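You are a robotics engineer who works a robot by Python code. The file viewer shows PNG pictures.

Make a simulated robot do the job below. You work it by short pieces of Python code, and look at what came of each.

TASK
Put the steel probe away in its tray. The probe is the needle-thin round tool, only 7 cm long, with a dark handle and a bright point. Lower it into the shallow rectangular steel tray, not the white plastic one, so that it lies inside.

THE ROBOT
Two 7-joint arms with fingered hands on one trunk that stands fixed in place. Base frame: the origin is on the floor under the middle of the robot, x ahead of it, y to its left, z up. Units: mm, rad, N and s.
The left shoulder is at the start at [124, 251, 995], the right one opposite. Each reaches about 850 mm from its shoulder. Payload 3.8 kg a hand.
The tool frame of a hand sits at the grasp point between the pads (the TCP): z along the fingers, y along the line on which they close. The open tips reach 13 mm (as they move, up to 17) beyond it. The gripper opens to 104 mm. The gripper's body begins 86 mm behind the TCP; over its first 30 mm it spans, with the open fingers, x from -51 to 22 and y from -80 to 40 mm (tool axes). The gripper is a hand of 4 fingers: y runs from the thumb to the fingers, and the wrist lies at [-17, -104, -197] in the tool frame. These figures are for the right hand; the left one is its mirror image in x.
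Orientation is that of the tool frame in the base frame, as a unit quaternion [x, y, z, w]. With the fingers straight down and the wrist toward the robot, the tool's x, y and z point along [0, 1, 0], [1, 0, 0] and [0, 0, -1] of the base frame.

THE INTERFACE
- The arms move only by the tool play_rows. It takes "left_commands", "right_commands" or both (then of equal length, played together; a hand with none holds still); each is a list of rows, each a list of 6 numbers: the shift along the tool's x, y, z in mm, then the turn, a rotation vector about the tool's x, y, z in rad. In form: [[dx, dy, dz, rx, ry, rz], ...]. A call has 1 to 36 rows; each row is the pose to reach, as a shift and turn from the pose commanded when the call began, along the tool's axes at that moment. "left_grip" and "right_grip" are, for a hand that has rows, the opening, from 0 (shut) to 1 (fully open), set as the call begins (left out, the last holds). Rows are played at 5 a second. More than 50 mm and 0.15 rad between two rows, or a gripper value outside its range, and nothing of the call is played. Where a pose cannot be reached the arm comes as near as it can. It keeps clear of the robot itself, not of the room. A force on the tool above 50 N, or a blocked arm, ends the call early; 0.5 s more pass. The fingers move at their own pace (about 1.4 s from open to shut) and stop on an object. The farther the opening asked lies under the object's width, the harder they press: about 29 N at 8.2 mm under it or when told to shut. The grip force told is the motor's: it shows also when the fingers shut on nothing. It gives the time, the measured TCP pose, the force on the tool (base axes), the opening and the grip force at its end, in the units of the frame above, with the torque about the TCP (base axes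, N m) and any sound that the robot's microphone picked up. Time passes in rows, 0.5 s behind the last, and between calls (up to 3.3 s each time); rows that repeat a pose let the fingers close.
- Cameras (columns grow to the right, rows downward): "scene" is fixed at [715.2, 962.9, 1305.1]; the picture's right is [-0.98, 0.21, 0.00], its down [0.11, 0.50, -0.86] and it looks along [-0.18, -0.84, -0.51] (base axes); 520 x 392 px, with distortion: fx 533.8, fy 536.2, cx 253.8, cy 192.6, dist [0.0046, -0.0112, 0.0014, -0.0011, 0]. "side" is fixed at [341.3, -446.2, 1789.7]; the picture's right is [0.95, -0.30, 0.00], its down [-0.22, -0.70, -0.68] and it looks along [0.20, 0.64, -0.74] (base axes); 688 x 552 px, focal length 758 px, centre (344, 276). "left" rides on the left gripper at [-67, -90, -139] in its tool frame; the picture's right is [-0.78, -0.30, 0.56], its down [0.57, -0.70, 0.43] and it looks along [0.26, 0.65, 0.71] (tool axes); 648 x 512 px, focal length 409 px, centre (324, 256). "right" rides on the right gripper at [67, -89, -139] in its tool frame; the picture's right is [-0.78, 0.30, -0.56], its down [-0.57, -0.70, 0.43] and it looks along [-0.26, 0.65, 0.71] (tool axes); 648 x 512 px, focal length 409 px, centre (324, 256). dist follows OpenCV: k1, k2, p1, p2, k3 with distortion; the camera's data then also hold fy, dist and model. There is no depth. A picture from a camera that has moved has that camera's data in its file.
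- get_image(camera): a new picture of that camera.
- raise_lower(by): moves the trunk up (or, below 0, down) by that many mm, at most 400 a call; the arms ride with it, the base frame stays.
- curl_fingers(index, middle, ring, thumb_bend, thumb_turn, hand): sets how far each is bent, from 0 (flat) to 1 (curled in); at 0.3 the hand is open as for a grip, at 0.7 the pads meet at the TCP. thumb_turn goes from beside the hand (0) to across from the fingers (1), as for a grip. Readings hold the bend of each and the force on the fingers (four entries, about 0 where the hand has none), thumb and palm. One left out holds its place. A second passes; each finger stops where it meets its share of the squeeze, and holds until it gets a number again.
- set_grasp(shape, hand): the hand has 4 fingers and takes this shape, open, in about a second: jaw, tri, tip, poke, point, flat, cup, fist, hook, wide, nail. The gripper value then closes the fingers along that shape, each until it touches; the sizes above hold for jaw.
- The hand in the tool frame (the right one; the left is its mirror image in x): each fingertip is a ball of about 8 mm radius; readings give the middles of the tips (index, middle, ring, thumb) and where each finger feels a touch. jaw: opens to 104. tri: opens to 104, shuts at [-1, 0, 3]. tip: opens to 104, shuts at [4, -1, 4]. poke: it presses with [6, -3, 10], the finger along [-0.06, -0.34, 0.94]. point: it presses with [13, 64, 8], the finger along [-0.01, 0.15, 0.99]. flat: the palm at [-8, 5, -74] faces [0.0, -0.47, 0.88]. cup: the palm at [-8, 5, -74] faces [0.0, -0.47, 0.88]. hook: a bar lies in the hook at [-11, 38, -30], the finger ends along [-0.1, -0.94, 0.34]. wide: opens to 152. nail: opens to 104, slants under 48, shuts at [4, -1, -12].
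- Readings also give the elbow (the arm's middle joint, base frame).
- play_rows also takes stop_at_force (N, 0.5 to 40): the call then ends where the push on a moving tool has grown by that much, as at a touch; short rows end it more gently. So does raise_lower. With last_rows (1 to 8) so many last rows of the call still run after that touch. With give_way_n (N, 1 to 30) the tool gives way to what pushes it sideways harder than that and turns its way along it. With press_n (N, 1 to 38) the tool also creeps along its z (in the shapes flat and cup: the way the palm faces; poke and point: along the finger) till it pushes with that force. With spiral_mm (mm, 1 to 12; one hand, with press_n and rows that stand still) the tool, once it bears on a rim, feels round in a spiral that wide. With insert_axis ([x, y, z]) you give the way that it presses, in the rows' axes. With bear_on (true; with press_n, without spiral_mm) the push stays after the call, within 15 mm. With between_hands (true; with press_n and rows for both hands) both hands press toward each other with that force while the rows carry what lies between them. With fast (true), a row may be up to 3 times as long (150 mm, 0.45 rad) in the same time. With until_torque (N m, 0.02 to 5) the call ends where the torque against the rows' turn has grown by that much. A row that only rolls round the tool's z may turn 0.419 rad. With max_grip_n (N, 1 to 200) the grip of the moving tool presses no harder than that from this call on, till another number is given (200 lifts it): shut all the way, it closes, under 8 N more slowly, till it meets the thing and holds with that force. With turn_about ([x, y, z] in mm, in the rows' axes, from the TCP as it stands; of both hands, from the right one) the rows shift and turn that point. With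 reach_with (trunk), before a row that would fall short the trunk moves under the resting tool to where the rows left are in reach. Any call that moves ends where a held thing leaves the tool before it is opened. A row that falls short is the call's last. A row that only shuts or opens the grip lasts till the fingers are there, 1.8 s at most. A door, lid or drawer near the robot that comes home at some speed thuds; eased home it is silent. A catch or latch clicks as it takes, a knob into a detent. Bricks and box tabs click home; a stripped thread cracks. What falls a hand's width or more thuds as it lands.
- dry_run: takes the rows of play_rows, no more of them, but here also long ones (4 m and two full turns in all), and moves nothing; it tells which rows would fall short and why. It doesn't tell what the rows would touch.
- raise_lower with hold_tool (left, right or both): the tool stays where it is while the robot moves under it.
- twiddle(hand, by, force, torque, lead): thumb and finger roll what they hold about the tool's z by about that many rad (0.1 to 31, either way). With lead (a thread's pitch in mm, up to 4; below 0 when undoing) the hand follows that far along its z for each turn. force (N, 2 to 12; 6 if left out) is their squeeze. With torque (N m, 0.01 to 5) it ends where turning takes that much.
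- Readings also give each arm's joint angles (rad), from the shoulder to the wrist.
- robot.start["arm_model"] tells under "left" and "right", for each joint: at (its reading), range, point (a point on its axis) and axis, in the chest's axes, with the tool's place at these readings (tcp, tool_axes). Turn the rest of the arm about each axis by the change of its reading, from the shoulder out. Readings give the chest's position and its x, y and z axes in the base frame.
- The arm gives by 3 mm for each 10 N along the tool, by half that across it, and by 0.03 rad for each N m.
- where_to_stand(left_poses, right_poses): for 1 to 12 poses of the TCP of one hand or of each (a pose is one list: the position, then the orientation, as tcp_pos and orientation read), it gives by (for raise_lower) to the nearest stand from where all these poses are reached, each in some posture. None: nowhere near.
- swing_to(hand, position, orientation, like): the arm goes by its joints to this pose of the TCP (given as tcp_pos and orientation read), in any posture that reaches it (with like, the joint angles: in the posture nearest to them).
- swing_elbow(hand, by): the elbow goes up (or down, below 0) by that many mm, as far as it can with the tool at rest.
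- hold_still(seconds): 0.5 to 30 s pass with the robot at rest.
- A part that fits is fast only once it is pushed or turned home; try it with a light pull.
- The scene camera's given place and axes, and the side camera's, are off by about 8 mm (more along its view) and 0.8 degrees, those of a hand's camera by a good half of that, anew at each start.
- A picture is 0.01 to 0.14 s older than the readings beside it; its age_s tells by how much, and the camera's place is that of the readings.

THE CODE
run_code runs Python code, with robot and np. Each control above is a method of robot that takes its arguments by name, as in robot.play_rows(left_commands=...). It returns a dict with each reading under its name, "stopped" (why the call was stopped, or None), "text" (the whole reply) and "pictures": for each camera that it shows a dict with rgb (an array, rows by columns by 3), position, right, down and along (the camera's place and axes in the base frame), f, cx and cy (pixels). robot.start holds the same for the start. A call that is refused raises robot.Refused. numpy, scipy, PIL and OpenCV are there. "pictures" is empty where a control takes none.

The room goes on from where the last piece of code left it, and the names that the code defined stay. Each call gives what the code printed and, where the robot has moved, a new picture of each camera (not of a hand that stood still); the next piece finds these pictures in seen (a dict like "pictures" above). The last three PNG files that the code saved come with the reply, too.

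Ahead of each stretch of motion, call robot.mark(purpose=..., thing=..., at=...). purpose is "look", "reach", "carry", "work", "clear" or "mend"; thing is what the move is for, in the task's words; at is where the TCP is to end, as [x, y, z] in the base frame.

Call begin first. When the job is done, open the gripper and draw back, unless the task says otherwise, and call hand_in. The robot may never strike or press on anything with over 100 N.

Request:
begin()

```text
The code runs in /workdir/runs/start0.
time: 0.0
left_tcp_pos: [391.4, 452.1, 1048.4]
left_orientation: [0.707, 0.707, -0.001, 0.0]
left_force: [-0.3, 0.2, -0.1]
left_moment: [-0.03, -0.01, 0.01]
left_opening: 103.8
left_gripper_force: 0.1
left_shape: jaw
left_bend: [0.3, 0.3, 0.3, 0.3, 0.98]
left_finger forces: [0.0, 0.1, 0.0, 0.1, 0.0, 0.0]
left_fingertips: [[-11.1, 59.0, 3.2], [11.6, 59.6, 4.2], [35.7, 59.1, -0.9], [0.3, -60.0, 1.7]]
left_joint angles: [0.429, 1.525, 0.888, 2.07, 1.724, -1.927, 0.497]
left_elbow: [140.8, 573.9, 1007.0]
right_tcp_pos: [473.1, 17.2, 1023.6]
right_orientation: [0.707, 0.707, -0.002, 0.0]
right_force: [0.8, -0.7, -0.5]
right_moment: [-0.01, 0.0, 0.01]
right_opening: 103.6
right_gripper_force: 0.1
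right_shape: jaw
right_bend: [0.3, 0.3, 0.3, 0.3, 0.98]
right_finger forces: [0.1, 0.1, 0.1, 0.0, 0.1, 0.1]
right_fingertips: [[11.8, 58.4, 3.2], [-11.5, 60.0, 3.4], [-35.7, 59.9, -0.1], [0.4, -59.5, 0.8]]
right_joint angles: [2.318, 0.199, -1.267, 1.88, -1.669, 1.876, -1.504]
right_elbow: [405.9, -288.5, 1146.0]
trunk travel left (down, up): [-150.0, 606.0]
chest position: [109.6, 1.7, 998.9]
chest axes: [[0.959, 0.0, -0.2834], [-0.0004, 1.0, -0.0015], [0.2834, 0.0016, 0.959]]
at 0 s; pictures: scene, right, left, side
```

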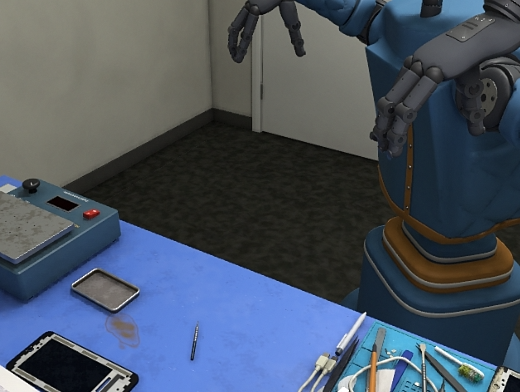

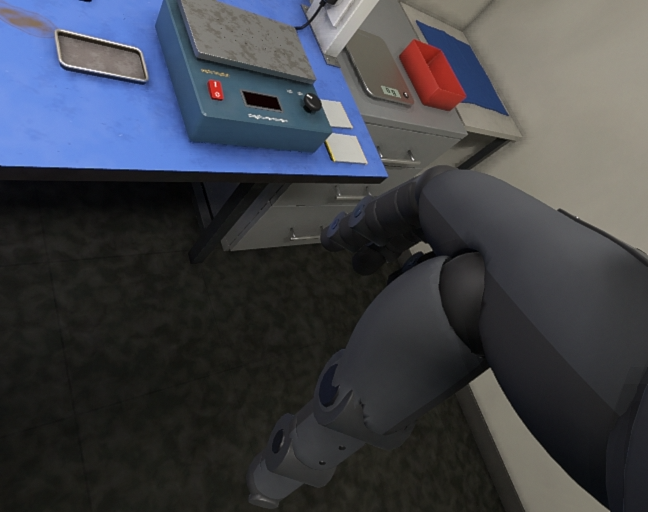

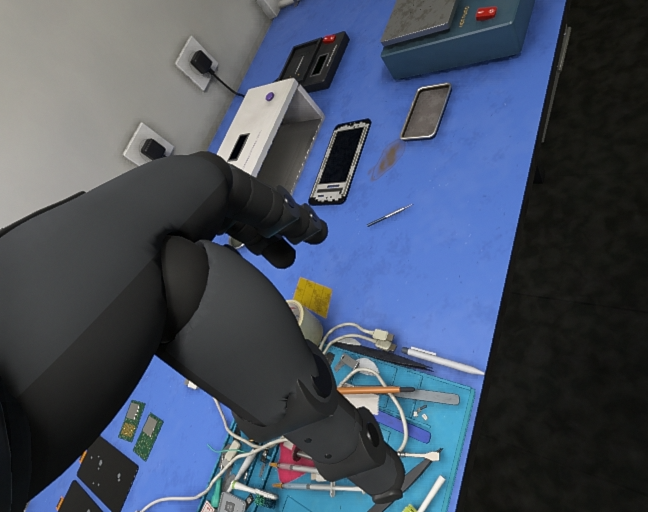

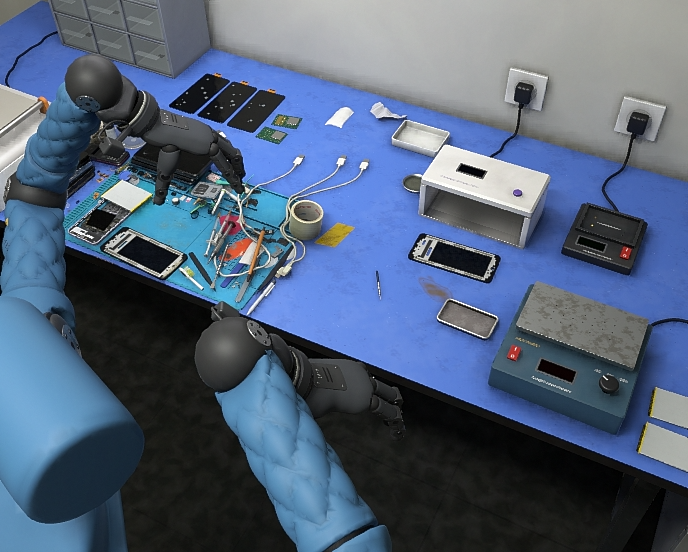

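```python
from PIL import Image
import cv2, json
S=robot.start
print(S.keys())
P=S['pictures']
for k,v in P.items():
    print(k,{a:(b if a!='rgb' else b.shape) for a,b in v.items()})
def crop(p,box,s,name):
    im=Image.fromarray(p['rgb']).crop(box)
    im=im.resize((im.width*s,im.height*s),Image.BICUBIC); im.save(name)
crop(P['scene'],(60,250,240,380),6,'a.png')
crop(P['side'],(350,250,520,360),6,'b.png')
crop(P['left'],(340,70,480,240),6,'c.png')
print(S['arm_model'])
```

```text
dict_keys(['stopped', 'text', 'time', 'left_tcp_pos', 'left_orientation', 'left_force', 'left_moment', 'left_opening', 'left_gripper_force', 'left_shape', 'left_bend', 'left_finger forces', 'left_fingertips', 'left_joint angles', 'left_elbow', 'right_tcp_pos', 'right_orientation', 'right_force', 'right_moment', 'right_opening', 'right_gripper_force', 'right_shape', 'right_bend', 'right_finger forces', 'right_fingertips', 'right_joint angles', 'right_elbow', 'trunk travel left (down, up)', 'chest position', 'chest axes', 'pictures', 'arm_model'])
scene {'position': array([ 715.2,  962.9, 1305.1]), 'right': array([-0.977 ,  0.2133,  0.    ]), 'down': array([ 0.1092,  0.5002, -0.859 ]), 'along': array([-0.1832, -0.8393, -0.5119]), 'f': 533.8, 'cx': 253.8, 'cy': 192.6, 'fy': 536.2, 'dist': array([ 0.0046, -0.0112,  0.0014, -0.0011,  0.    ]), 'model': 'radial', 'age_s': 0.015, 'rgb': (392, 520, 3)}
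right {'position': array([ 383.6,   83.6, 1160.5]), 'right': array([ 0.2978, -0.7743,  0.5584]), 'down': array([-0.7007, -0.5746, -0.423 ]), 'along': array([ 0.6484, -0.2652, -0.7137]), 'f': 409.0, 'cx': 324.0, 'cy': 256.0, 'age_s': 0.032, 'rgb': (512, 648, 3)}
left {'position': array([ 302.1,  384.9, 1187.9]), 'right': array([-0.2968, -0.7771, -0.555 ]), 'down': array([-0.7022,  0.5715, -0.4247]), 'along': array([ 0.6471,  0.2636, -0.7153]), 'f': 409.0, 'cx': 324.0, 'cy': 256.0, 'age_s': 0.043, 'rgb': (512, 648, 3)}
side {'position': array([ 341.3, -446.2, 1789.7]), 'right': array([ 0.9536, -0.301 ,  0.    ]), 'down': array([-0.2218, -0.7027, -0.676 ]), 'along': array([ 0.2035,  0.6447, -0.7369]), 'f': 758.3, 'cx': 344.0, 'cy': 276.0, 'age_s': 0.028, 'rgb': (552, 688, 3)}
{'left': {'at': [0.42883, 1.52612, 0.88837, 2.06926, 1.72508, -1.92667, 0.49672], 'range': [[-1.15192, 2.96706], [-0.40143, 2.56563], [-2.56563, 2.56563], [0.03491, 2.51327], [-2.86234, 2.86234], [-2.00713, 2.00713], [-3.00197, 3.00197]], 'point': [[15.7, 180.1, 0.4], [15.7, 249.2, 0.5], [17.5, 345.8, -3.3], [28.9, 572.2, 16.5], [52.8, 556.0, 112.0], [95.0, 465.3, 287.9], [139.3, 465.4, 255.3]], 'axis': [[0.0004, -1.0, -0.0014], [0.9078, -0.0002, 0.4194], [-0.0183, -0.9991, 0.0391], [0.9687, -0.0274, -0.2466], [-0.2085, 0.4482, -0.8693], [-0.2816, -0.8787, -0.3855], [-0.8052, -0.0021, 0.593]], 'slides': [False, False, False, False, False, False, False], 'tcp': [251.3, 449.0, 129.4], 'tool_axes': [[-0.0011, 1.0, 0.002], [0.9582, 0.0005, 0.2862], [0.2862, 0.0022, -0.9582]]}, 'right': {'at': [2.31745, 0.19897, -1.26728, 1.87902, -1.66923, 1.87658, -1.50465], 'range': [[-1.15192, 2.96706], [-0.40143, 2.56563], [-2.56563, 2.56563], [0.03491, 2.51327], [-2.86234, 2.86234], [-2.00713, 2.00713], [-3.00197, 3.00197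]], 'point': [[15.9, -183.1, -0.1], [15.9, -252.1, -0.2], [85.3, -271.3, 64.4], [245.1, -288.4, 225.5], [238.0, -195.1, 259.8], [181.2, -2.6, 286.0], [225.4, -2.5, 253.4]], 'axis': [[0.0004, -1.0, -0.0014], [0.6821, 0.0013, -0.7313], [0.7169, -0.1983, 0.6684], [-0.694, -0.2943, 0.6571], [-0.2807, 0.951, 0.1295], [-0.5916, -0.0652, -0.8036], [0.8053, 0.0018, -0.5929]], 'slides': [False, False, False, False, False, False, False], 'tcp': [337.5, 14.6, 127.7], 'tool_axes': [[-0.0009, 1.0, 0.0018], [0.9581, 0.0004, 0.2863], [0.2863, 0.002, -0.9581]]}}
at 0 s; pictures: a.png, b.png, c.png
```

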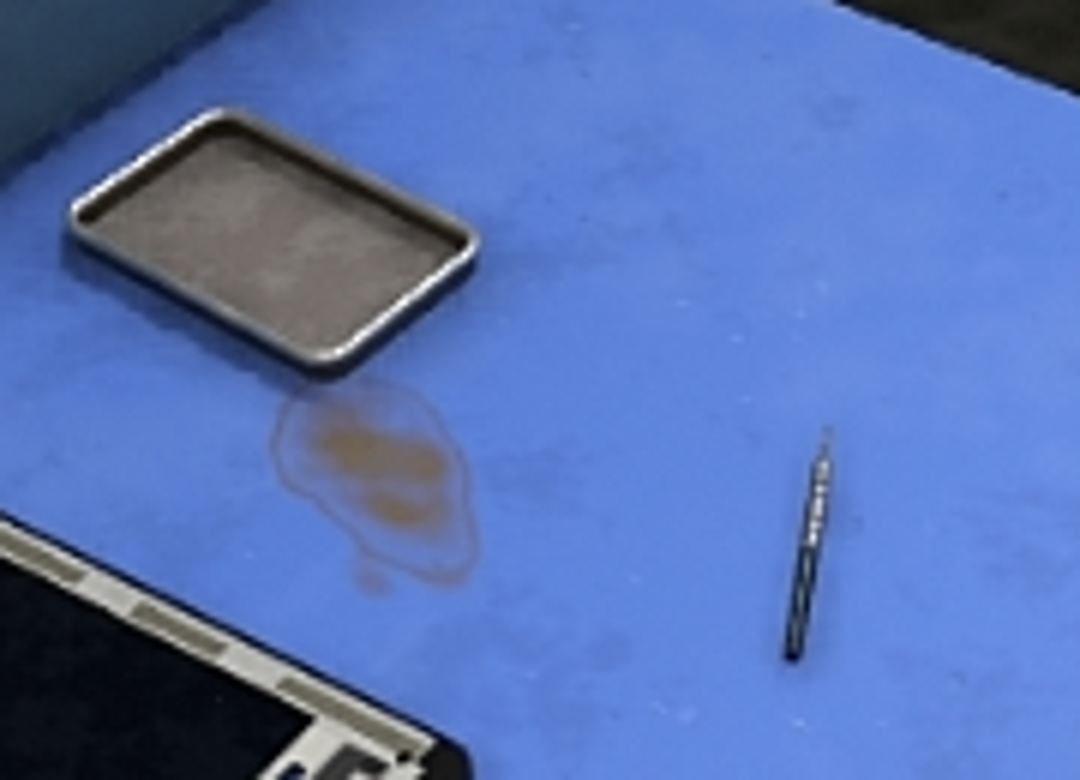

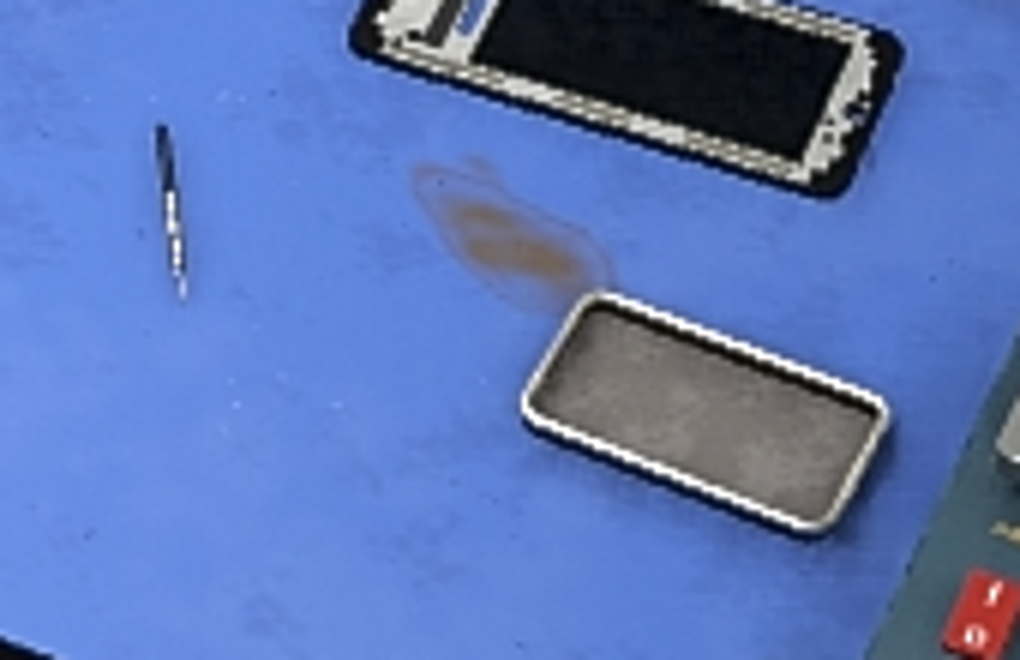

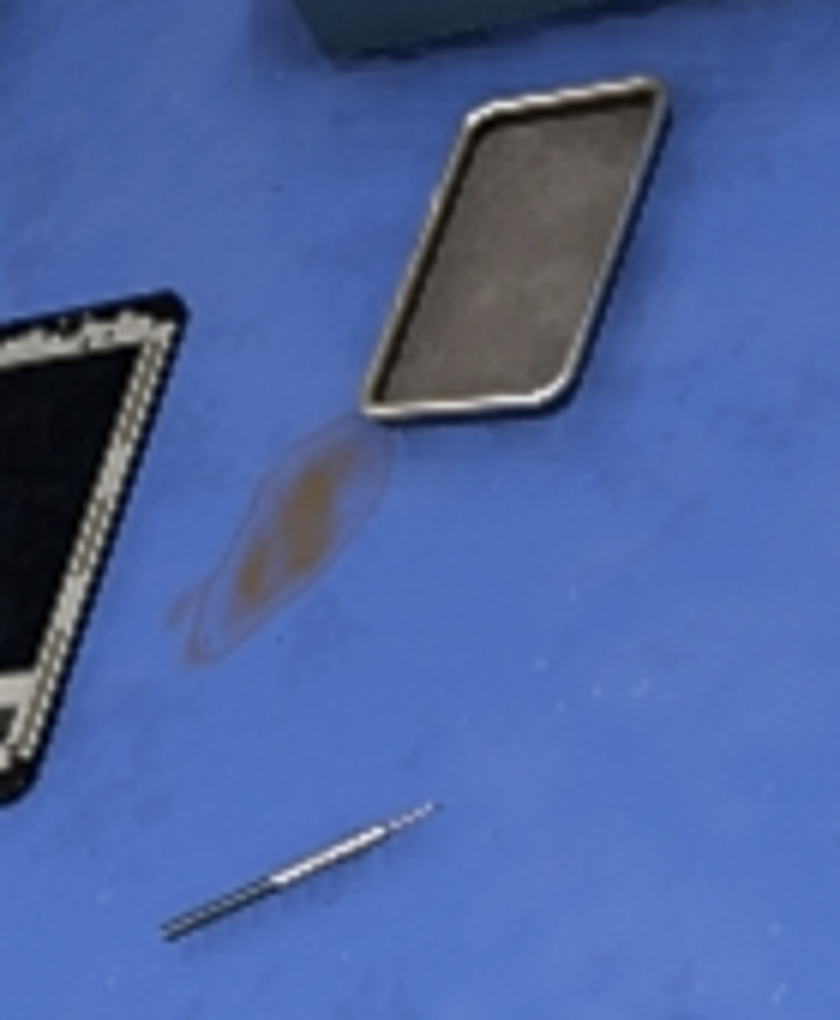

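```python
def ray(p,uv):
    fy=p.get('fy',p['f'])
    K=np.array([[p['f'],0,p['cx']],[0,fy,p['cy']],[0,0,1.]])
    d=p.get('dist',np.zeros(5))
    n=cv2.undistortPoints(np.array([[uv]],float),K,np.array(d,float))[0,0]
    r=n[0]*np.array(p['right'])+n[1]*np.array(p['down'])+np.array(p['along'])
    return np.array(p['position'],float),r/np.linalg.norm(r)
def tri(obs):
    A=np.zeros((3,3));b=np.zeros(3);R=[]
    for p,uv in obs:
        o,r=ray(p,uv);M=np.eye(3)-np.outer(r,r);A+=M;b+=M@o;R.append((o,M))
    x=np.linalg.solve(A,b)
    return x,[round(float(np.linalg.norm(M@(x-o))),1) for o,M in R]
def onz(p,uv,z):
    o,r=ray(p,uv);return o+r*(z-o[2])/r[2]
def proj(p,X):
    d=np.array(X)-p['position'];z=d@p['along']
    return np.array([p['cx']+p['f']*(d@p['right'])/z,p['cy']+p.get('fy',p['f'])*(d@p['down'])/z])
def U(o,s,uv): return (o[0]+uv[0]/s-0.5,o[1]+uv[1]/s-0.5)
sc=lambda *uv:(P['scene'],U((60,250),6,uv))
sd=lambda *uv:(P['side'],U((350,250),6,uv))
lf=lambda *uv:(P['left'],U((340,70),6,uv))
pts={'handle':[sc(792,660),sd(161,125),lf(165,935)],
'tip':[sc(828,428),sd(183,298),lf(438,805)],
'joint':[sc(812,545),sd(170,192),lf(275,882)],
'trayNearRight':[sc(222,113),sd(818,528),lf(657,82)],
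'trayNearLeft':[sc(473,243),sd(527,408),lf(560,398)],
'trayFarLeft':[sc(325,360),sd(595,296),lf(368,410)],
'trayFarRight':[sc(74,215),sd(884,412),lf(475,115)]}
for k,o in pts.items():
    x,e=tri(o);print(k,x.round(1),e)
    for i,j in((0,1),(0,2),(1,2)): print('   ',i,j,tri([o[i],o[j]])[0].round(1))
crop(P['right'],(30,10,170,100),7,'a.png')
crop(P['side'],(150,150,360,330),5,'b.png')
crop(P['side'],(370,100,570,260),5,'c.png')
```

```text
handle [691.  462.  752.9] [1.6, 4.3, 4.7]
    0 1 [690.1 458.3 750.7]
    0 2 [690.  465.3 758. ]
    1 2 [694.5 465.1 747.5]
tip [674.3 393.  752.3] [1.9, 4.3, 4.8]
    0 1 [673.2 389.  750.7]
    0 2 [673.4 396.8 757.7]
    1 2 [677.7 395.7 746.7]
joint [682.9 432.6 755.3] [2.2, 4.3, 4.9]
    0 1 [682.2 428.3 753.8]
    0 2 [681.4 436.2 760.6]
    1 2 [687.3 436.3 748.2]
trayNearRight [817.8 250.  759.4] [2.5, 4.3, 4.7]
    0 1 [816.8 246.  758.7]
    0 2 [816.4 254.5 764.3]
    1 2 [820.3 251.6 755.1]
trayNearLeft [753.8 316.1 757.9] [2.9, 2.7, 4.1]
    0 1 [753.5 312.4 758.3]
    0 2 [752.4 319.2 761.6]
    1 2 [756.9 318.6 752.2]
trayFarLeft [790.5 351.2 758.2] [2.5, 3.8, 4.5]
    0 1 [789.9 347.1 757.6]
    0 2 [788.9 354.9 762.8]
    1 2 [793.8 353.8 752.9]
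trayFarRight [853.9 284.1 759. ] [2.7, 4.3, 5.1]
    0 1 [853.1 279.7 758.3]
    0 2 [851.7 288.9 764.4]
    1 2 [857.5 286.3 753.9]
at 0 s; pictures: a.png, b.png, c.png
```

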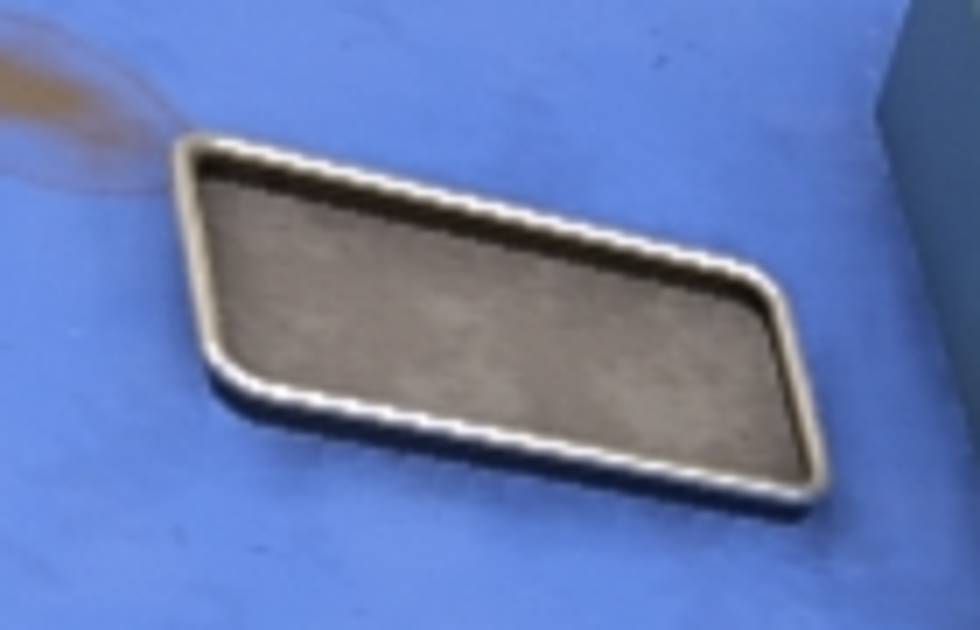

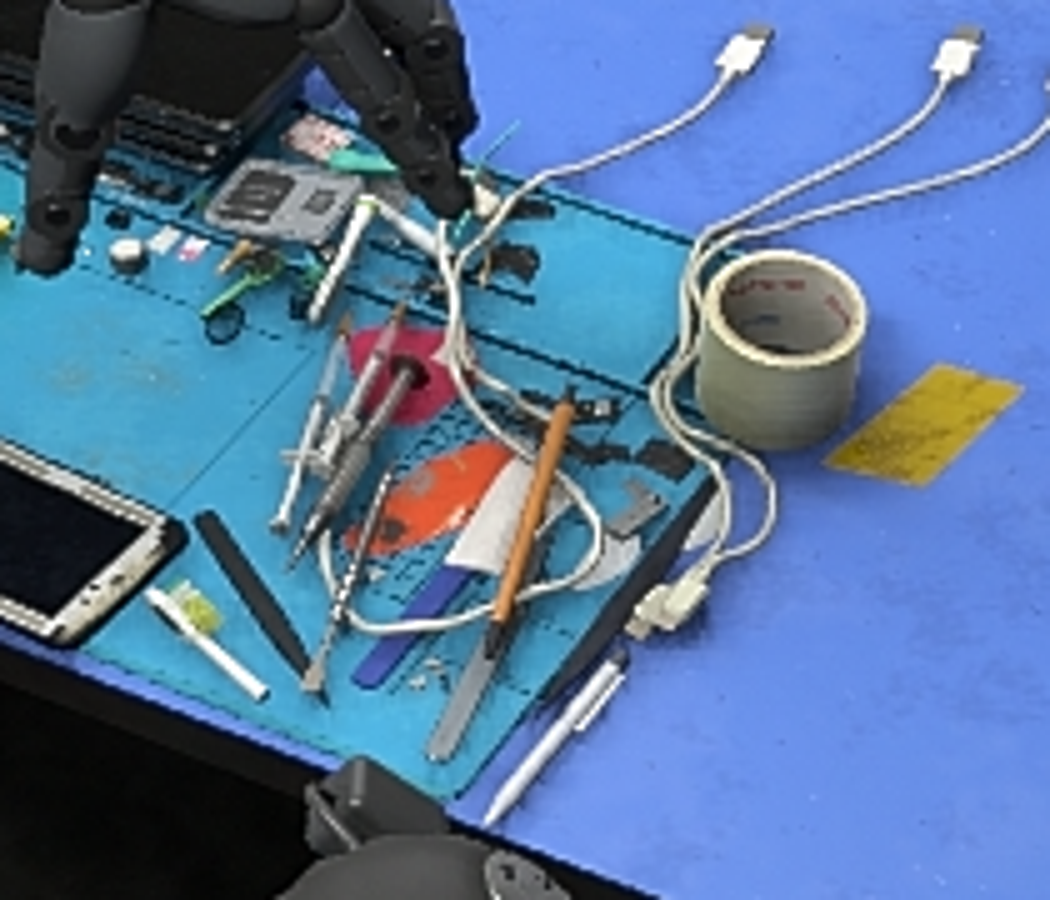

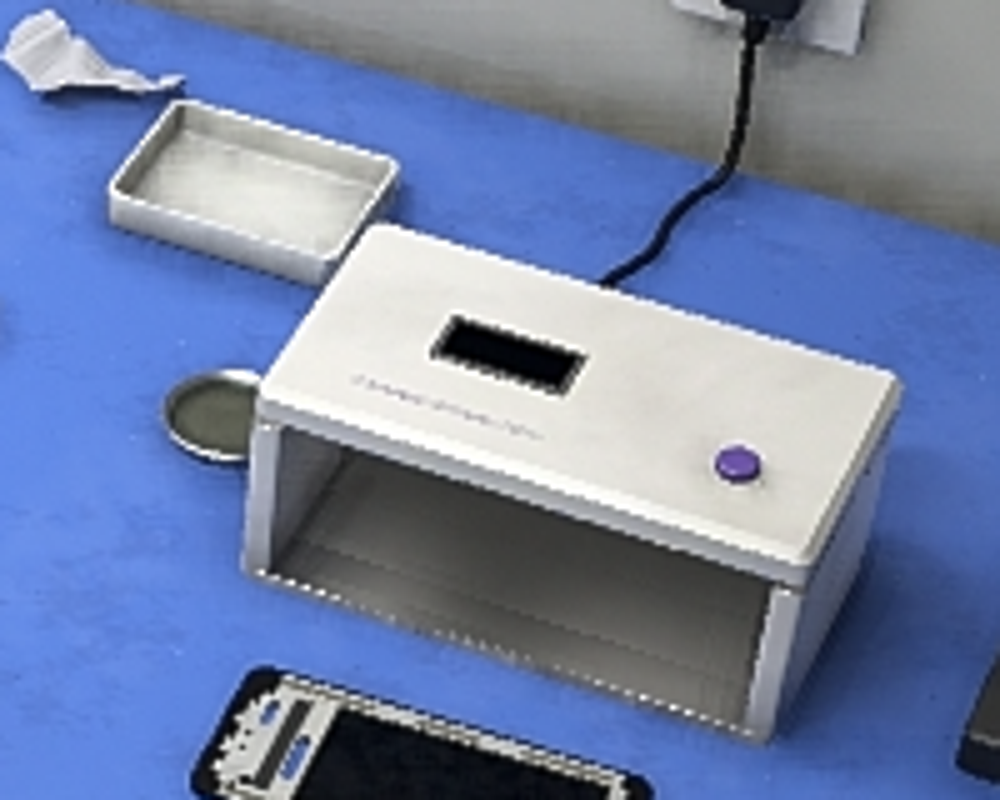

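```python
from scipy.spatial.transform import Rotation as Ro, Slerp
def Rdown(yaw_deg):
    a=np.radians(yaw_deg); y=np.array([np.cos(a),np.sin(a),0]); z=np.array([0,0,-1.]); return np.column_stack([np.cross(y,z),y,z])
def row(p0,R0,p,R):
    return list(map(float,np.r_[R0.T@(np.array(p)-p0),Ro.from_matrix(R0.T@R).as_rotvec()]))
p0=np.array(S['left_tcp_pos']);R0=Ro.from_quat(S['left_orientation']).as_matrix()
way=[([683,430,830],-13.6),([683,430,745],-13.6),([683,430,800],-13.6),([804,300,800],44),([804,300,745],44),([780,300,880],44)]
rows=[row(p0,R0,p,Rdown(y)) for p,y in way]
print(robot.dry_run(left_commands=rows)['text'])
print(robot.where_to_stand(left_poses=[list(map(float,p))+list(Ro.from_matrix(Rdown(y)).as_quat()) for p,y in way])['text'])
crop(P['side'],(470,270,670,450),5,'a.png')
crop(P['scene'],(0,170,160,320),6,'b.png')
crop(P['right'],(140,0,350,170),5,'c.png')
```

```text
every row is in reach
left fingertips at the last pose, as now bent (base frame): [[829.0, 332.0, 879.0], [814.0, 349.0, 878.0], [798.0, 366.0, 882.0], [736.0, 258.0, 880.0]]
by: -100.0
at 0 s; pictures: scene, side, a.png, b.png, c.png
```

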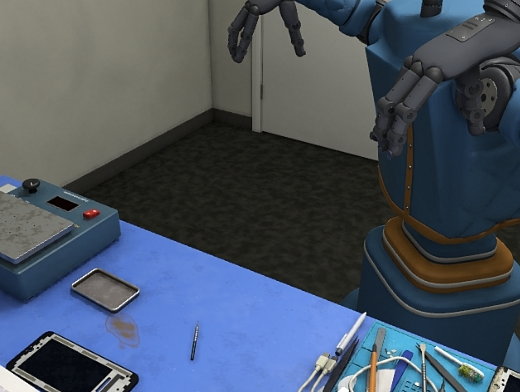

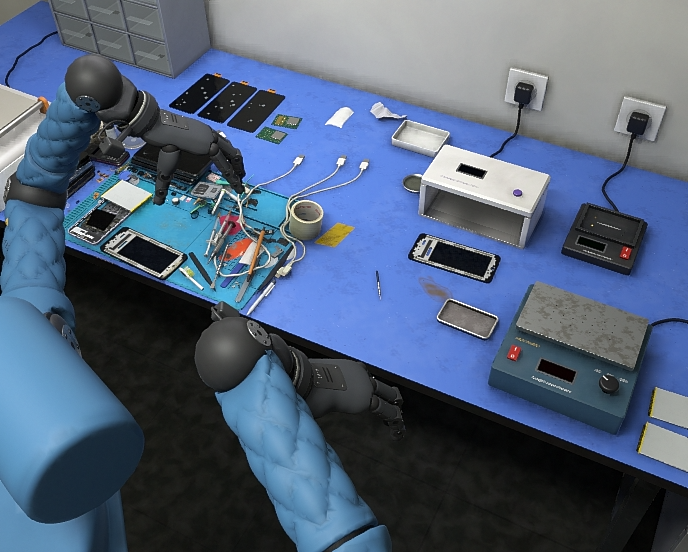

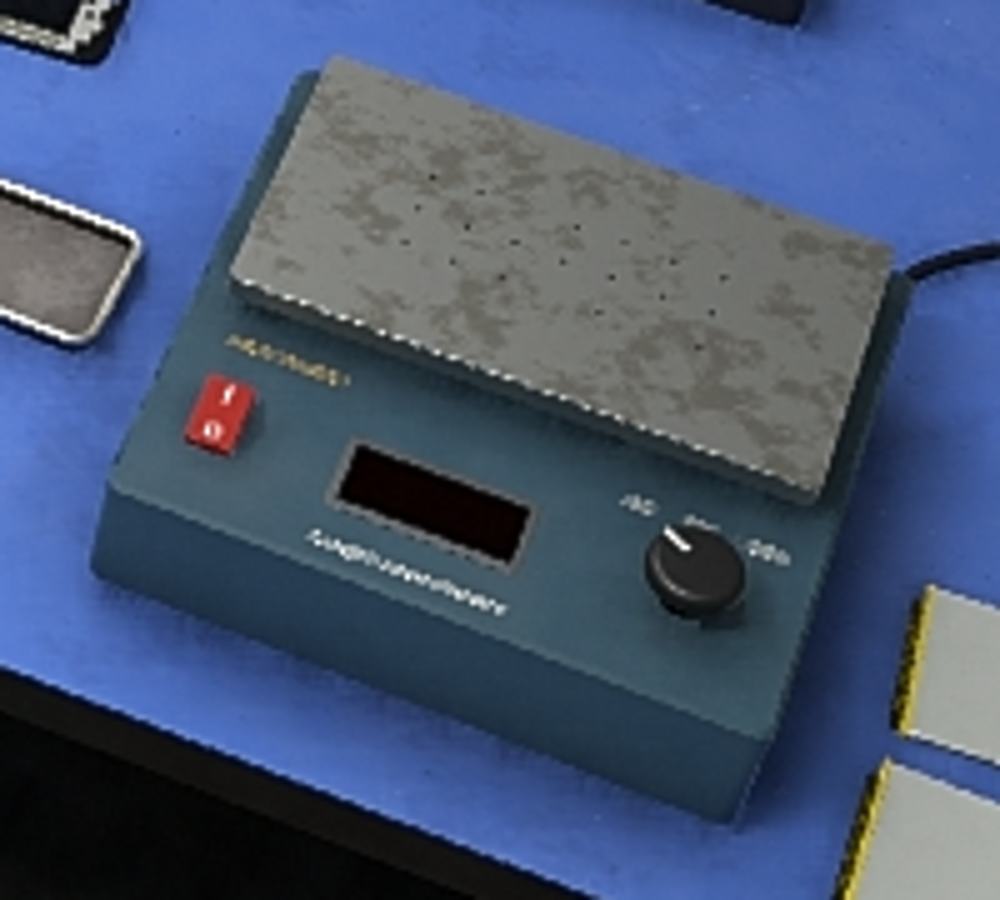

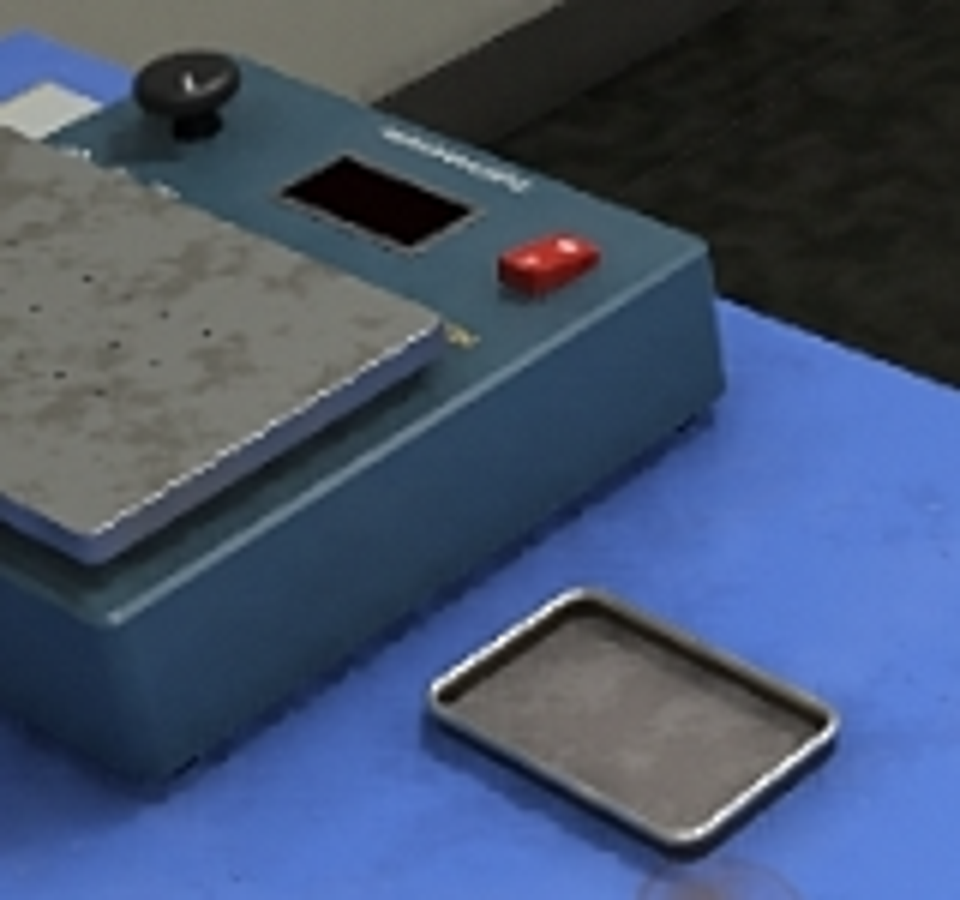

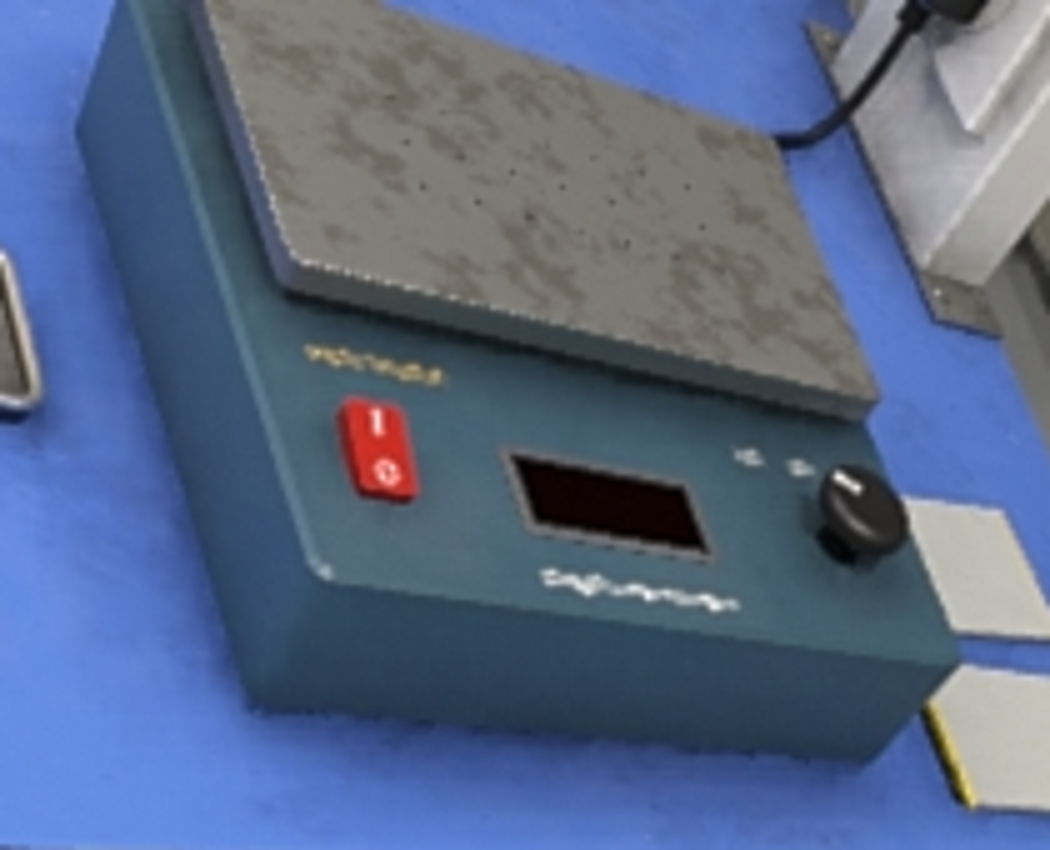

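```python
s2=lambda *uv:(P['side'],U((470,270),5,uv)); c2=lambda *uv:(P['scene'],U((0,170),6,uv)); r2=lambda *uv:(P['right'],U((140,0),5,uv))
for k,o in {'plateNL':[s2(232,275),c2(440,322),r2(295,260)],'plateFL':[s2(332,57),c2(90,535)],'bodyNL':[s2(110,485),c2(705,243),r2(325,572)],'bodyFL':[s2(298,75),c2(112,618)],'switch':[s2(212,430),c2(568,245),r2(387,472)]}.items():
    x,e=tri(o);print(k,x.round(1),e)
am=S['arm_model']['left']
Cp=np.array(S['chest position']);Ca=np.array(S['chest axes']).T
def fk(q,Cp=Cp,Ca=Ca):
    T=np.eye(4);pts=[]
    for i in range(7):
        a=np.array(am['axis'][i]);a/=np.linalg.norm(a);pt=np.array(am['point'][i])
        pts.append(Cp+Ca@(T[:3,:3]@pt+T[:3,3]))
        M=np.eye(4);M[:3,:3]=Ro.from_rotvec(a*(q[i]-am['at'][i])).as_matrix();M[:3,3]=pt-M[:3,:3]@pt;T=T@M
    return Cp+Ca@(T[:3,:3]@np.array(am['tcp'])+T[:3,3]),Ca@T[:3,:3]@np.array(am['tool_axes']).T,pts
from scipy.optimize import least_squares
q=np.array(am['at']);print(fk(q)[0],np.round(fk(q)[2]))
rg=np.array(am['range'])
for p,y in way:
    q0=q.copy()
    def f(q):
        a,b,_=fk(q);return np.r_[a-p,300*Ro.from_matrix(Rdown(y).T@b).as_rotvec(),2*(q-q0)]
    r=least_squares(f,q,bounds=(rg[:,0],rg[:,1]));q=r.x
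    print(p,y,q.round(2),np.abs(r.fun[:6]).max().round(2),fk(q)[2][3].round())
for p,y in way:
    print(p,y,robot.where_to_stand(left_poses=[list(map(float,p))+list(Ro.from_matrix(Rdown(y)).as_quat())])['text'])
```

```text
plateNL [843.3 212.3 824.3] [0.6, 4.6, 4.5]
plateFL [920.  287.3 826.4] [2.2, 2.2]
bodyNL [777.4 159.1 807.3] [1.5, 3.9, 4.0]
bodyFL [916.6 297.4 808.2] [3.0, 3.0]
switch [813.9 164.2 814.2] [1.2, 4.4, 4.7]
[ 387.08906  450.90704 1051.10268] [[ 125.  182.  995.]
 [ 125.  251.  995.]
 [ 125.  347.  990.]
 [ 142.  574. 1006.]
 [ 192.  558. 1091.]
 [ 282.  467. 1247.]
 [ 315.  468. 1204.]]
[683, 430, 830] -13.6 [-0.78  2.1   0.91  1.41  1.84 -0.76  0.03] 0.04 [ 293.  518. 1068.]
[683, 430, 745] -13.6 [-0.94  2.11  0.87  1.4   1.8  -0.57  0.04] 0.0 [ 306.  515. 1039.]
[683, 430, 800] -13.6 [-0.83  2.1   0.89  1.41  1.82 -0.69  0.03] 0.0 [ 297.  518. 1058.]
[804, 300, 800] 44 [-1.15  2.57  1.32  1.18  1.09 -1.26  1.48] 30.35 [ 409.  403. 1026.]
[804, 300, 745] 44 [-1.15  2.57  1.16  1.21  1.11 -1.13  1.58] 36.01 [ 409.  404. 1021.]
[780, 300, 880] 44 [-1.15  2.57  1.57  1.19  1.02 -1.5   1.36] 17.66 [ 408.  402. 1035.]
[683, 430, 830] -13.6 by: -100.0
[683, 430, 745] -13.6 by: -100.0
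[683, 430, 800] -13.6 by: -100.0
[804, 300, 800] 44 by: -100.0
[804, 300, 745] 44 by: -100.0
[780, 300, 880] 44 by: -100.0
at 0 s; pictures: scene, side
```

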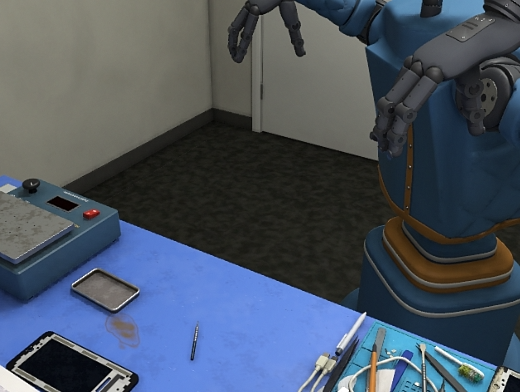

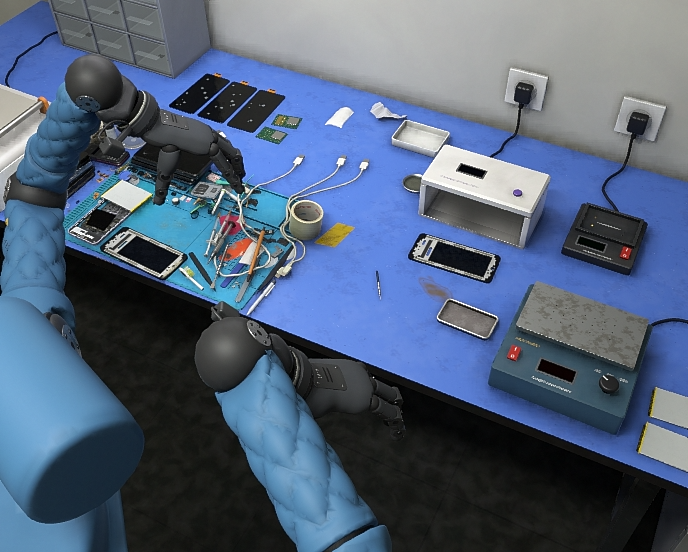

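```python
def smooth(t): return t*t*(3-2*t)
def path(p0,R0,p1,R1,n,ctrl=None,ease=True):
    sl=Slerp([0,1],Ro.from_matrix([R0,R1]));out=[]
    for i in range(1,n+1):
        t=i/n; s=smooth(t) if ease else t
        if ctrl is None: p=p0+(np.array(p1)-p0)*s
        else:
            C=[np.array(p0,float)]+[np.array(c,float) for c in ctrl]+[np.array(p1,float)]
            while len(C)>1: C=[a+(b-a)*s for a,b in zip(C,C[1:])]
            p=C[0]
        out.append((p,sl(s).as_matrix()))
    return out
def rows_of(p0,R0,ps): return [row(p0,R0,p,R) for p,R in ps]
def steps(rows):
    a=np.vstack([np.zeros(6),rows]);d=np.diff(a,axis=0);return np.linalg.norm(d[:,:3],axis=1).max().round(1),np.linalg.norm(d[:,3:],axis=1).max().round(3)
hov=np.array([683,430,815.])
A=path(p0,R0,hov,Rdown(-13.6),14,ctrl=[[670,432,960]])
B=path(hov,Rdown(-13.6),[683,430,745],Rdown(-13.6),3)
C=path(np.array([683,430,745.]),Rdown(-13.6),[804,300,745],Rdown(44),14,ctrl=[[683,430,850],[804,300,850]])
rows=rows_of(p0,R0,A+B+C);print(steps(rows))
d=robot.dry_run(left_commands=rows);print({k:v for k,v in d.items() if k!='pictures'})
print(robot.where_to_stand(left_poses=[list(S['left_tcp_pos'])+list(S['left_orientation'])])['text'])
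# margin: farther and lower than needed
for extra in ([30,0,0],[60,0,0],[30,-30,-20]):
    rows=rows_of(p0,R0,A+B+C+[(np.array([804,300,745.])+extra,Rdown(50))])
    print(extra,robot.dry_run(left_commands=rows)['text'])
```

```text
(np.float64(44.3), np.float64(0.107))
{'stopped': None, 'text': 'left hand would fall short: row 27, 28, 29, 30, 31 (row 27: joint 1, 2 at its end (1 is at the shoulder); short by 15.0 mm and 0.052 rad; another posture of the arm reaches the last pose; with reach_with the robot looks for a place from which the rows are in reach)\nleft fingertips at the last pose, as now bent (base frame): [[854.0, 332.0, 744.0], [838.0, 349.0, 743.0], [822.0, 367.0, 747.0], [760.0, 258.0, 746.0]]', 'left hand would fall short': 'row 27, 28, 29, 30, 31 (row 27: joint 1, 2 at its end (1 is at the shoulder); short by 15.0 mm and 0.052 rad; another posture of the arm reaches the last pose; with reach_with the robot looks for a place from which the rows are in reach)', 'left fingertips at the last pose, as now bent (base frame)': [[854.0, 332.0, 744.0], [838.0, 349.0, 743.0], [822.0, 367.0, 747.0], [760.0, 258.0, 746.0]]}
by: 0.0
[30, 0, 0] left hand would fall short: row 27, 28, 29, 30, 31, 32 (row 27: joint 1, 2 at its end (1 is at the shoulder); short by 15.0 mm and 0.052 rad; the last pose is in reach with the trunk moved by -150.0 mm; with reach_with the robot looks for a place from which the rows are in reach)
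left fingertips at the last pose, as now bent (base frame): [[880.0, 337.0, 744.0], [863.0, 353.0, 743.0], [845.0, 368.0, 747.0], [794.0, 254.0, 746.0]]
[60, 0, 0] left hand would fall short: row 27, 28, 29, 30, 31, 32 (row 27: joint 1, 2 at its end (1 is at the shoulder); short by 15.0 mm and 0.052 rad; the last pose is in reach with the trunk moved by -100.0 mm; with reach_with the robot looks for a place from which the rows are in reach)
left fingertips at the last pose, as now bent (base frame): [[910.0, 337.0, 744.0], [893.0, 353.0, 743.0], [875.0, 368.0, 747.0], [824.0, 254.0, 746.0]]
[30, -30, -20] left hand would fall short: row 27, 28, 29, 30, 31, 32 (row 27: joint 1, 2 at its end (1 is at the shoulder); short by 15.0 mm and 0.052 rad; the last pose is in reach with the trunk moved by -150.0 mm; with reach_with the robot looks for a place from which the rows are in reach)
left fingertips at the last pose, as now bent (base frame): [[880.0, 307.0, 724.0], [863.0, 323.0, 723.0], [845.0, 338.0, 727.0], [795.0, 224.0, 726.0]]
at 0 s; pictures: scene, side
```

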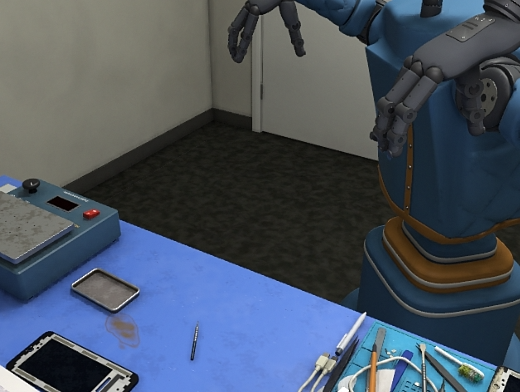

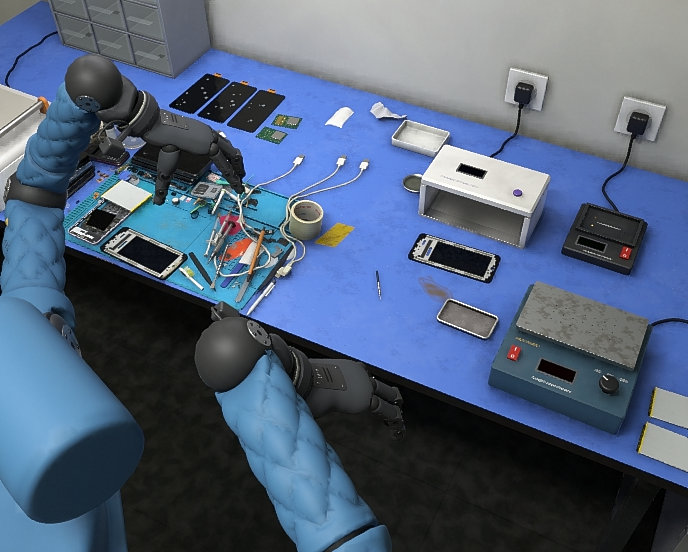

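```python
def ik(p,R,q0,w=2,qpref=None,Cp=Cp,Ca=Ca):
    qp=q0 if qpref is None else qpref
    def f(q):
        a,b,_=fk(q,Cp,Ca);return np.r_[a-p,300*Ro.from_matrix(R.T@b).as_rotvec(),w*(q-qp)]
    r=least_squares(f,np.clip(q0,rg[:,0]+1e-3,rg[:,1]-1e-3),bounds=(rg[:,0],rg[:,1]));return r.x,np.abs(r.fun[:6]).max()
rng=np.random.default_rng(0)
for p,y in [([683,430,815],-13.6),([804,300,745],44)]:
    sols=[]
    for i in range(40):
        q,e=ik(np.array(p),Rdown(y),rng.uniform(rg[:,0],rg[:,1]),w=0.3)
        if e<1: sols.append(q)
    sols.sort(key=lambda q:(q[1]>1.57,q[0]))
    print(p,y)
    for q in sols: print('  ',q.round(2),fk(q)[2][3].round())
for name,ctrl in [('straight',None),('low',[[560,440,880]]),('mid',[[620,435,900]]),('in',[[560,400,930]])]:
    A=path(p0,R0,hov,Rdown(-13.6),14,ctrl=ctrl)
    print(name,robot.dry_run(left_commands=rows_of(p0,R0,A+B+C))['text'].split('\n')[0])
```

```text
[683, 430, 815] -13.6
   [ 1.13  0.62 -0.05  1.41  0.76 -1.63 -0.24] [341. 438. 842.]
   [ 1.13  0.64 -0.08  1.41 -2.35  1.62  2.92] [339. 442. 845.]
   [ 1.15  0.74 -0.21  1.41  0.9  -1.54 -0.15] [328. 464. 860.]
   [ 1.17  0.79 -0.29  1.41  0.97 -1.49 -0.12] [322. 475. 870.]
   [ 1.19  0.27  0.37  1.41 -2.86  1.82  2.57] [384. 348. 827.]
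   [ 1.19  0.27  0.37  1.41 -2.86  1.82  2.57] [384. 348. 827.]
   [ 1.36  1.   -0.75  1.41  1.23 -1.26  0.  ] [303. 512. 923.]
   [ 1.45  1.05 -0.91  1.41  1.3  -1.19  0.03] [299. 518. 940.]
   [ 1.63  1.1  -1.19  1.41  1.41 -1.09  0.05] [295. 525. 967.]
   [ 1.79 -0.22  1.42  1.41  2.3   1.58  1.77] [445. 209. 977.]
   [ 1.81  1.12 -1.45  1.41  1.5  -1.    0.06] [293. 528. 991.]
   [ 2.01 -0.22  1.75  1.41 -1.1  -1.38 -1.51] [ 442.  210. 1040.]
   [ 2.3  -0.1   2.19  1.41 -1.44 -1.06 -1.61] [ 423.  244. 1119.]
   [2.44 0.03 2.43 1.41 1.49 0.86 1.52] [ 405.  280. 1154.]
   [2.48 0.08 2.51 1.41 1.4  0.79 1.53] [ 398.  294. 1163.]
   [2.51 0.12 2.57 1.41 1.33 0.74 1.55] [ 392.  305. 1169.]
   [ 2.51  0.12  2.57  1.41 -1.81 -0.74 -1.59] [ 392.  305. 1169.]
   [-1.15  2.03  1.43  1.41  1.59 -0.91  0.07] [ 292.  527. 1013.]
   [-1.15  2.03  1.43  1.41  1.59 -0.91  0.07] [ 292.  527. 1013.]
   [-0.77  2.11  0.84  1.41  1.86 -0.7   0.02] [ 295.  516. 1068.]
   [-0.58  2.26  0.45  1.41 -0.92  0.52  3.  ] [ 305.  491. 1115.]
   [-0.58  2.26  0.45  1.41 -0.92  0.52  3.  ] [ 305.  491. 1115.]
   [-0.54  2.33  0.33  1.41 -0.74  0.47  2.89] [ 311.  479. 1130.]
   [-0.49  2.57 -0.01  1.41  0.1   0.38  2.29] [ 334.  427. 1168.]
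[804, 300, 745] 44
   [ 1.39 -0.02 -0.01  0.79 -0.44 -1.42  0.75] [426. 246. 875.]
   [ 1.39 -0.04  0.04  0.79 -0.49 -1.41  0.73] [426. 240. 876.]
   [ 1.39  0.05 -0.19  0.79  2.86  1.45 -2.32] [426. 263. 877.]
   [ 1.39  0.05 -0.19  0.79  2.86  1.45 -2.32] [426. 263. 877.]
   [ 1.4   0.07 -0.24  0.79 -0.23 -1.45  0.84] [426. 268. 878.]
   [ 1.4  -0.12  0.24  0.79 -0.68 -1.36  0.65] [425. 221. 879.]
   [ 1.4   0.09 -0.28  0.79 -0.19 -1.46  0.86] [426. 272. 879.]
   [ 1.41  0.13 -0.39  0.79 -0.1  -1.46  0.9 ] [427. 281. 883.]
   [ 1.42 -0.18  0.41  0.79 -0.82 -1.32  0.6 ] [426. 206. 884.]
   [ 1.43 -0.21  0.49  0.79 -0.9  -1.29  0.58] [426. 199. 888.]
   [ 1.47  0.22 -0.65  0.79  0.14 -1.46  1.01] [428. 302. 896.]
   [ 1.66 -0.39  1.3   0.79 -1.58 -1.    0.47] [430. 156. 944.]
   [ 1.79 -0.4   1.63  0.79 -1.88 -0.87  0.49] [432. 153. 972.]
   [ 1.81  0.36 -1.7   0.79 -2.13  1.25 -1.79] [437. 336. 978.]
   [ 1.88  0.34 -1.88  0.79  1.15 -1.19  1.38] [438. 333. 993.]
   [ 1.94  0.32 -2.05  0.79 -1.84  1.12 -1.74] [ 439.  327. 1007.]
   [ 1.95  0.31 -2.09  0.79  1.33 -1.11  1.41] [ 439.  326. 1010.]
   [ 1.96  0.31 -2.12  0.79 -1.79  1.1  -1.73] [ 439.  325. 1012.]
   [ 1.98  0.29 -2.2   0.79  1.42 -1.07  1.42] [ 440.  321. 1018.]
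   [ 2.04  0.24 -2.4   0.79 -1.54  0.99 -1.72] [ 441.  309. 1032.]
   [ 2.06 -0.26  2.48  0.79 -2.86 -0.65  0.82] [ 439.  185. 1036.]
   [ 2.07  0.21 -2.51  0.79  1.71 -0.94  1.42] [ 441.  301. 1039.]
   [ 2.08  0.19 -2.56  0.79 -1.38  0.92 -1.73] [ 441.  297. 1042.]
   [ 2.08  0.19 -2.57  0.79 -1.38  0.92 -1.73] [ 442.  297. 1042.]
   [ 2.08  0.19 -2.57  0.79 -1.38  0.92 -1.73] [ 442.  297. 1042.]
straight every row is in reach
low every row is in reach
mid every row is in reach
in every row is in reach
at 0 s; pictures: scene, side
```

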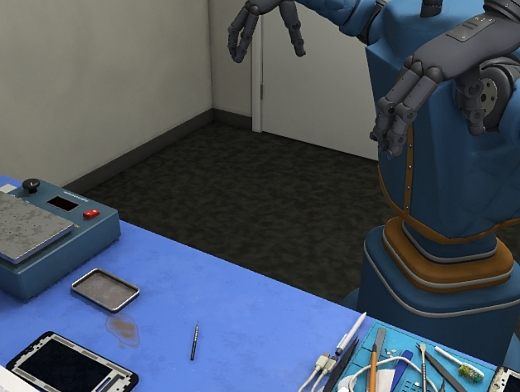

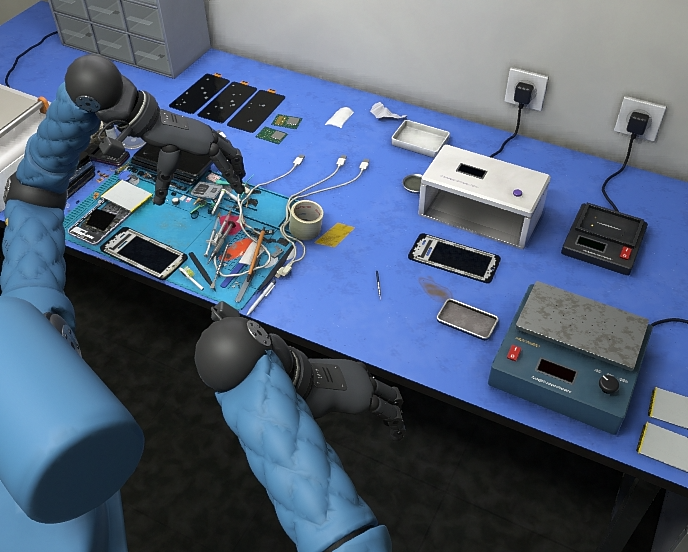

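```python
def show(r):
    for k in ['stopped','time','left_tcp_pos','left_orientation','left_force','left_moment','left_opening','left_gripper_force','left_bend','left_finger forces','left_fingertips','left_joint angles','left_elbow','chest position']:
        print(k,r.get(k))
    print([l for l in r['text'].split('\n') if not l.startswith(('left_','right_','chest','time','trunk'))])
hov=np.array([684,435,800.]);Rh=Rdown(-13.6)
A=path(p0,R0,hov,Rh,15,ctrl=[[590,438,900]])
rows=rows_of(p0,R0,A);print(steps(rows))
t=robot.dry_run(left_commands=rows_of(p0,R0,A+B+C))['text'].split('\n')[0];print(t)
assert t.startswith('every row')
robot.mark(purpose='reach',thing='steel probe',at=[684,435,750])
r=robot.set_grasp(shape='nail',hand='left');show(r)
r=robot.play_rows(left_commands=rows,left_grip=0.16);show(r)
cp,cR=hov.copy(),Rh.copy()
```

```text
(np.float64(39.8), np.float64(0.024))
every row is in reach
stopped None
time 0.9
left_tcp_pos [391.5, 451.8, 1048.4]
left_orientation [0.707, 0.707, -0.001, 0.0]
left_force [-0.3, -0.3, 0.7]
left_moment [0.01, 0.02, 0.03]
left_opening 98.2
left_gripper_force 0.2
left_bend [0.32, 0.9, 0.92, 0.3, 0.98]
left_finger forces [0.0, 0.0, 0.1, 0.0, 0.1, 0.1]
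left_fingertips [[-12.1, 58.5, 2.9], [10.8, -3.4, -40.8], [29.5, -7.9, -48.5], [0.3, -60.0, 1.7]]
left_joint angles [0.429, 1.527, 0.888, 2.068, 1.726, -1.927, 0.497]
left_elbow [141.5, 572.6, 1003.3]
chest position [109.6, 1.7, 998.9]
[]
stopped None
time 5.2
left_tcp_pos [684.3, 435.8, 799.7]
left_orientation [0.784, 0.62, -0.001, 0.002]
left_force [-0.5, -0.9, 0.0]
left_moment [0.03, 0.0, 0.0]
left_opening 15.5
left_gripper_force 0.1
left_bend [0.73, 0.93, 0.95, 0.5, 1.0]
left_finger forces [0.0, 0.0, 0.0, 0.0, 0.0, 0.0]
left_fingertips [[-8.7, 15.2, -11.9], [11.2, -2.8, -45.0], [29.6, -6.8, -54.1], [-0.4, -16.6, -13.3]]
left_joint angles [-0.689, 2.145, 0.665, 1.426, 1.958, -0.602, -0.012]
left_elbow [295.4, 512.0, 1083.7]
chest position [109.9, 1.2, 999.8]
["left joints allow a turn about the tool's z of: [1.047, -2.094]"]
at 5 s; pictures: scene, left, side
```

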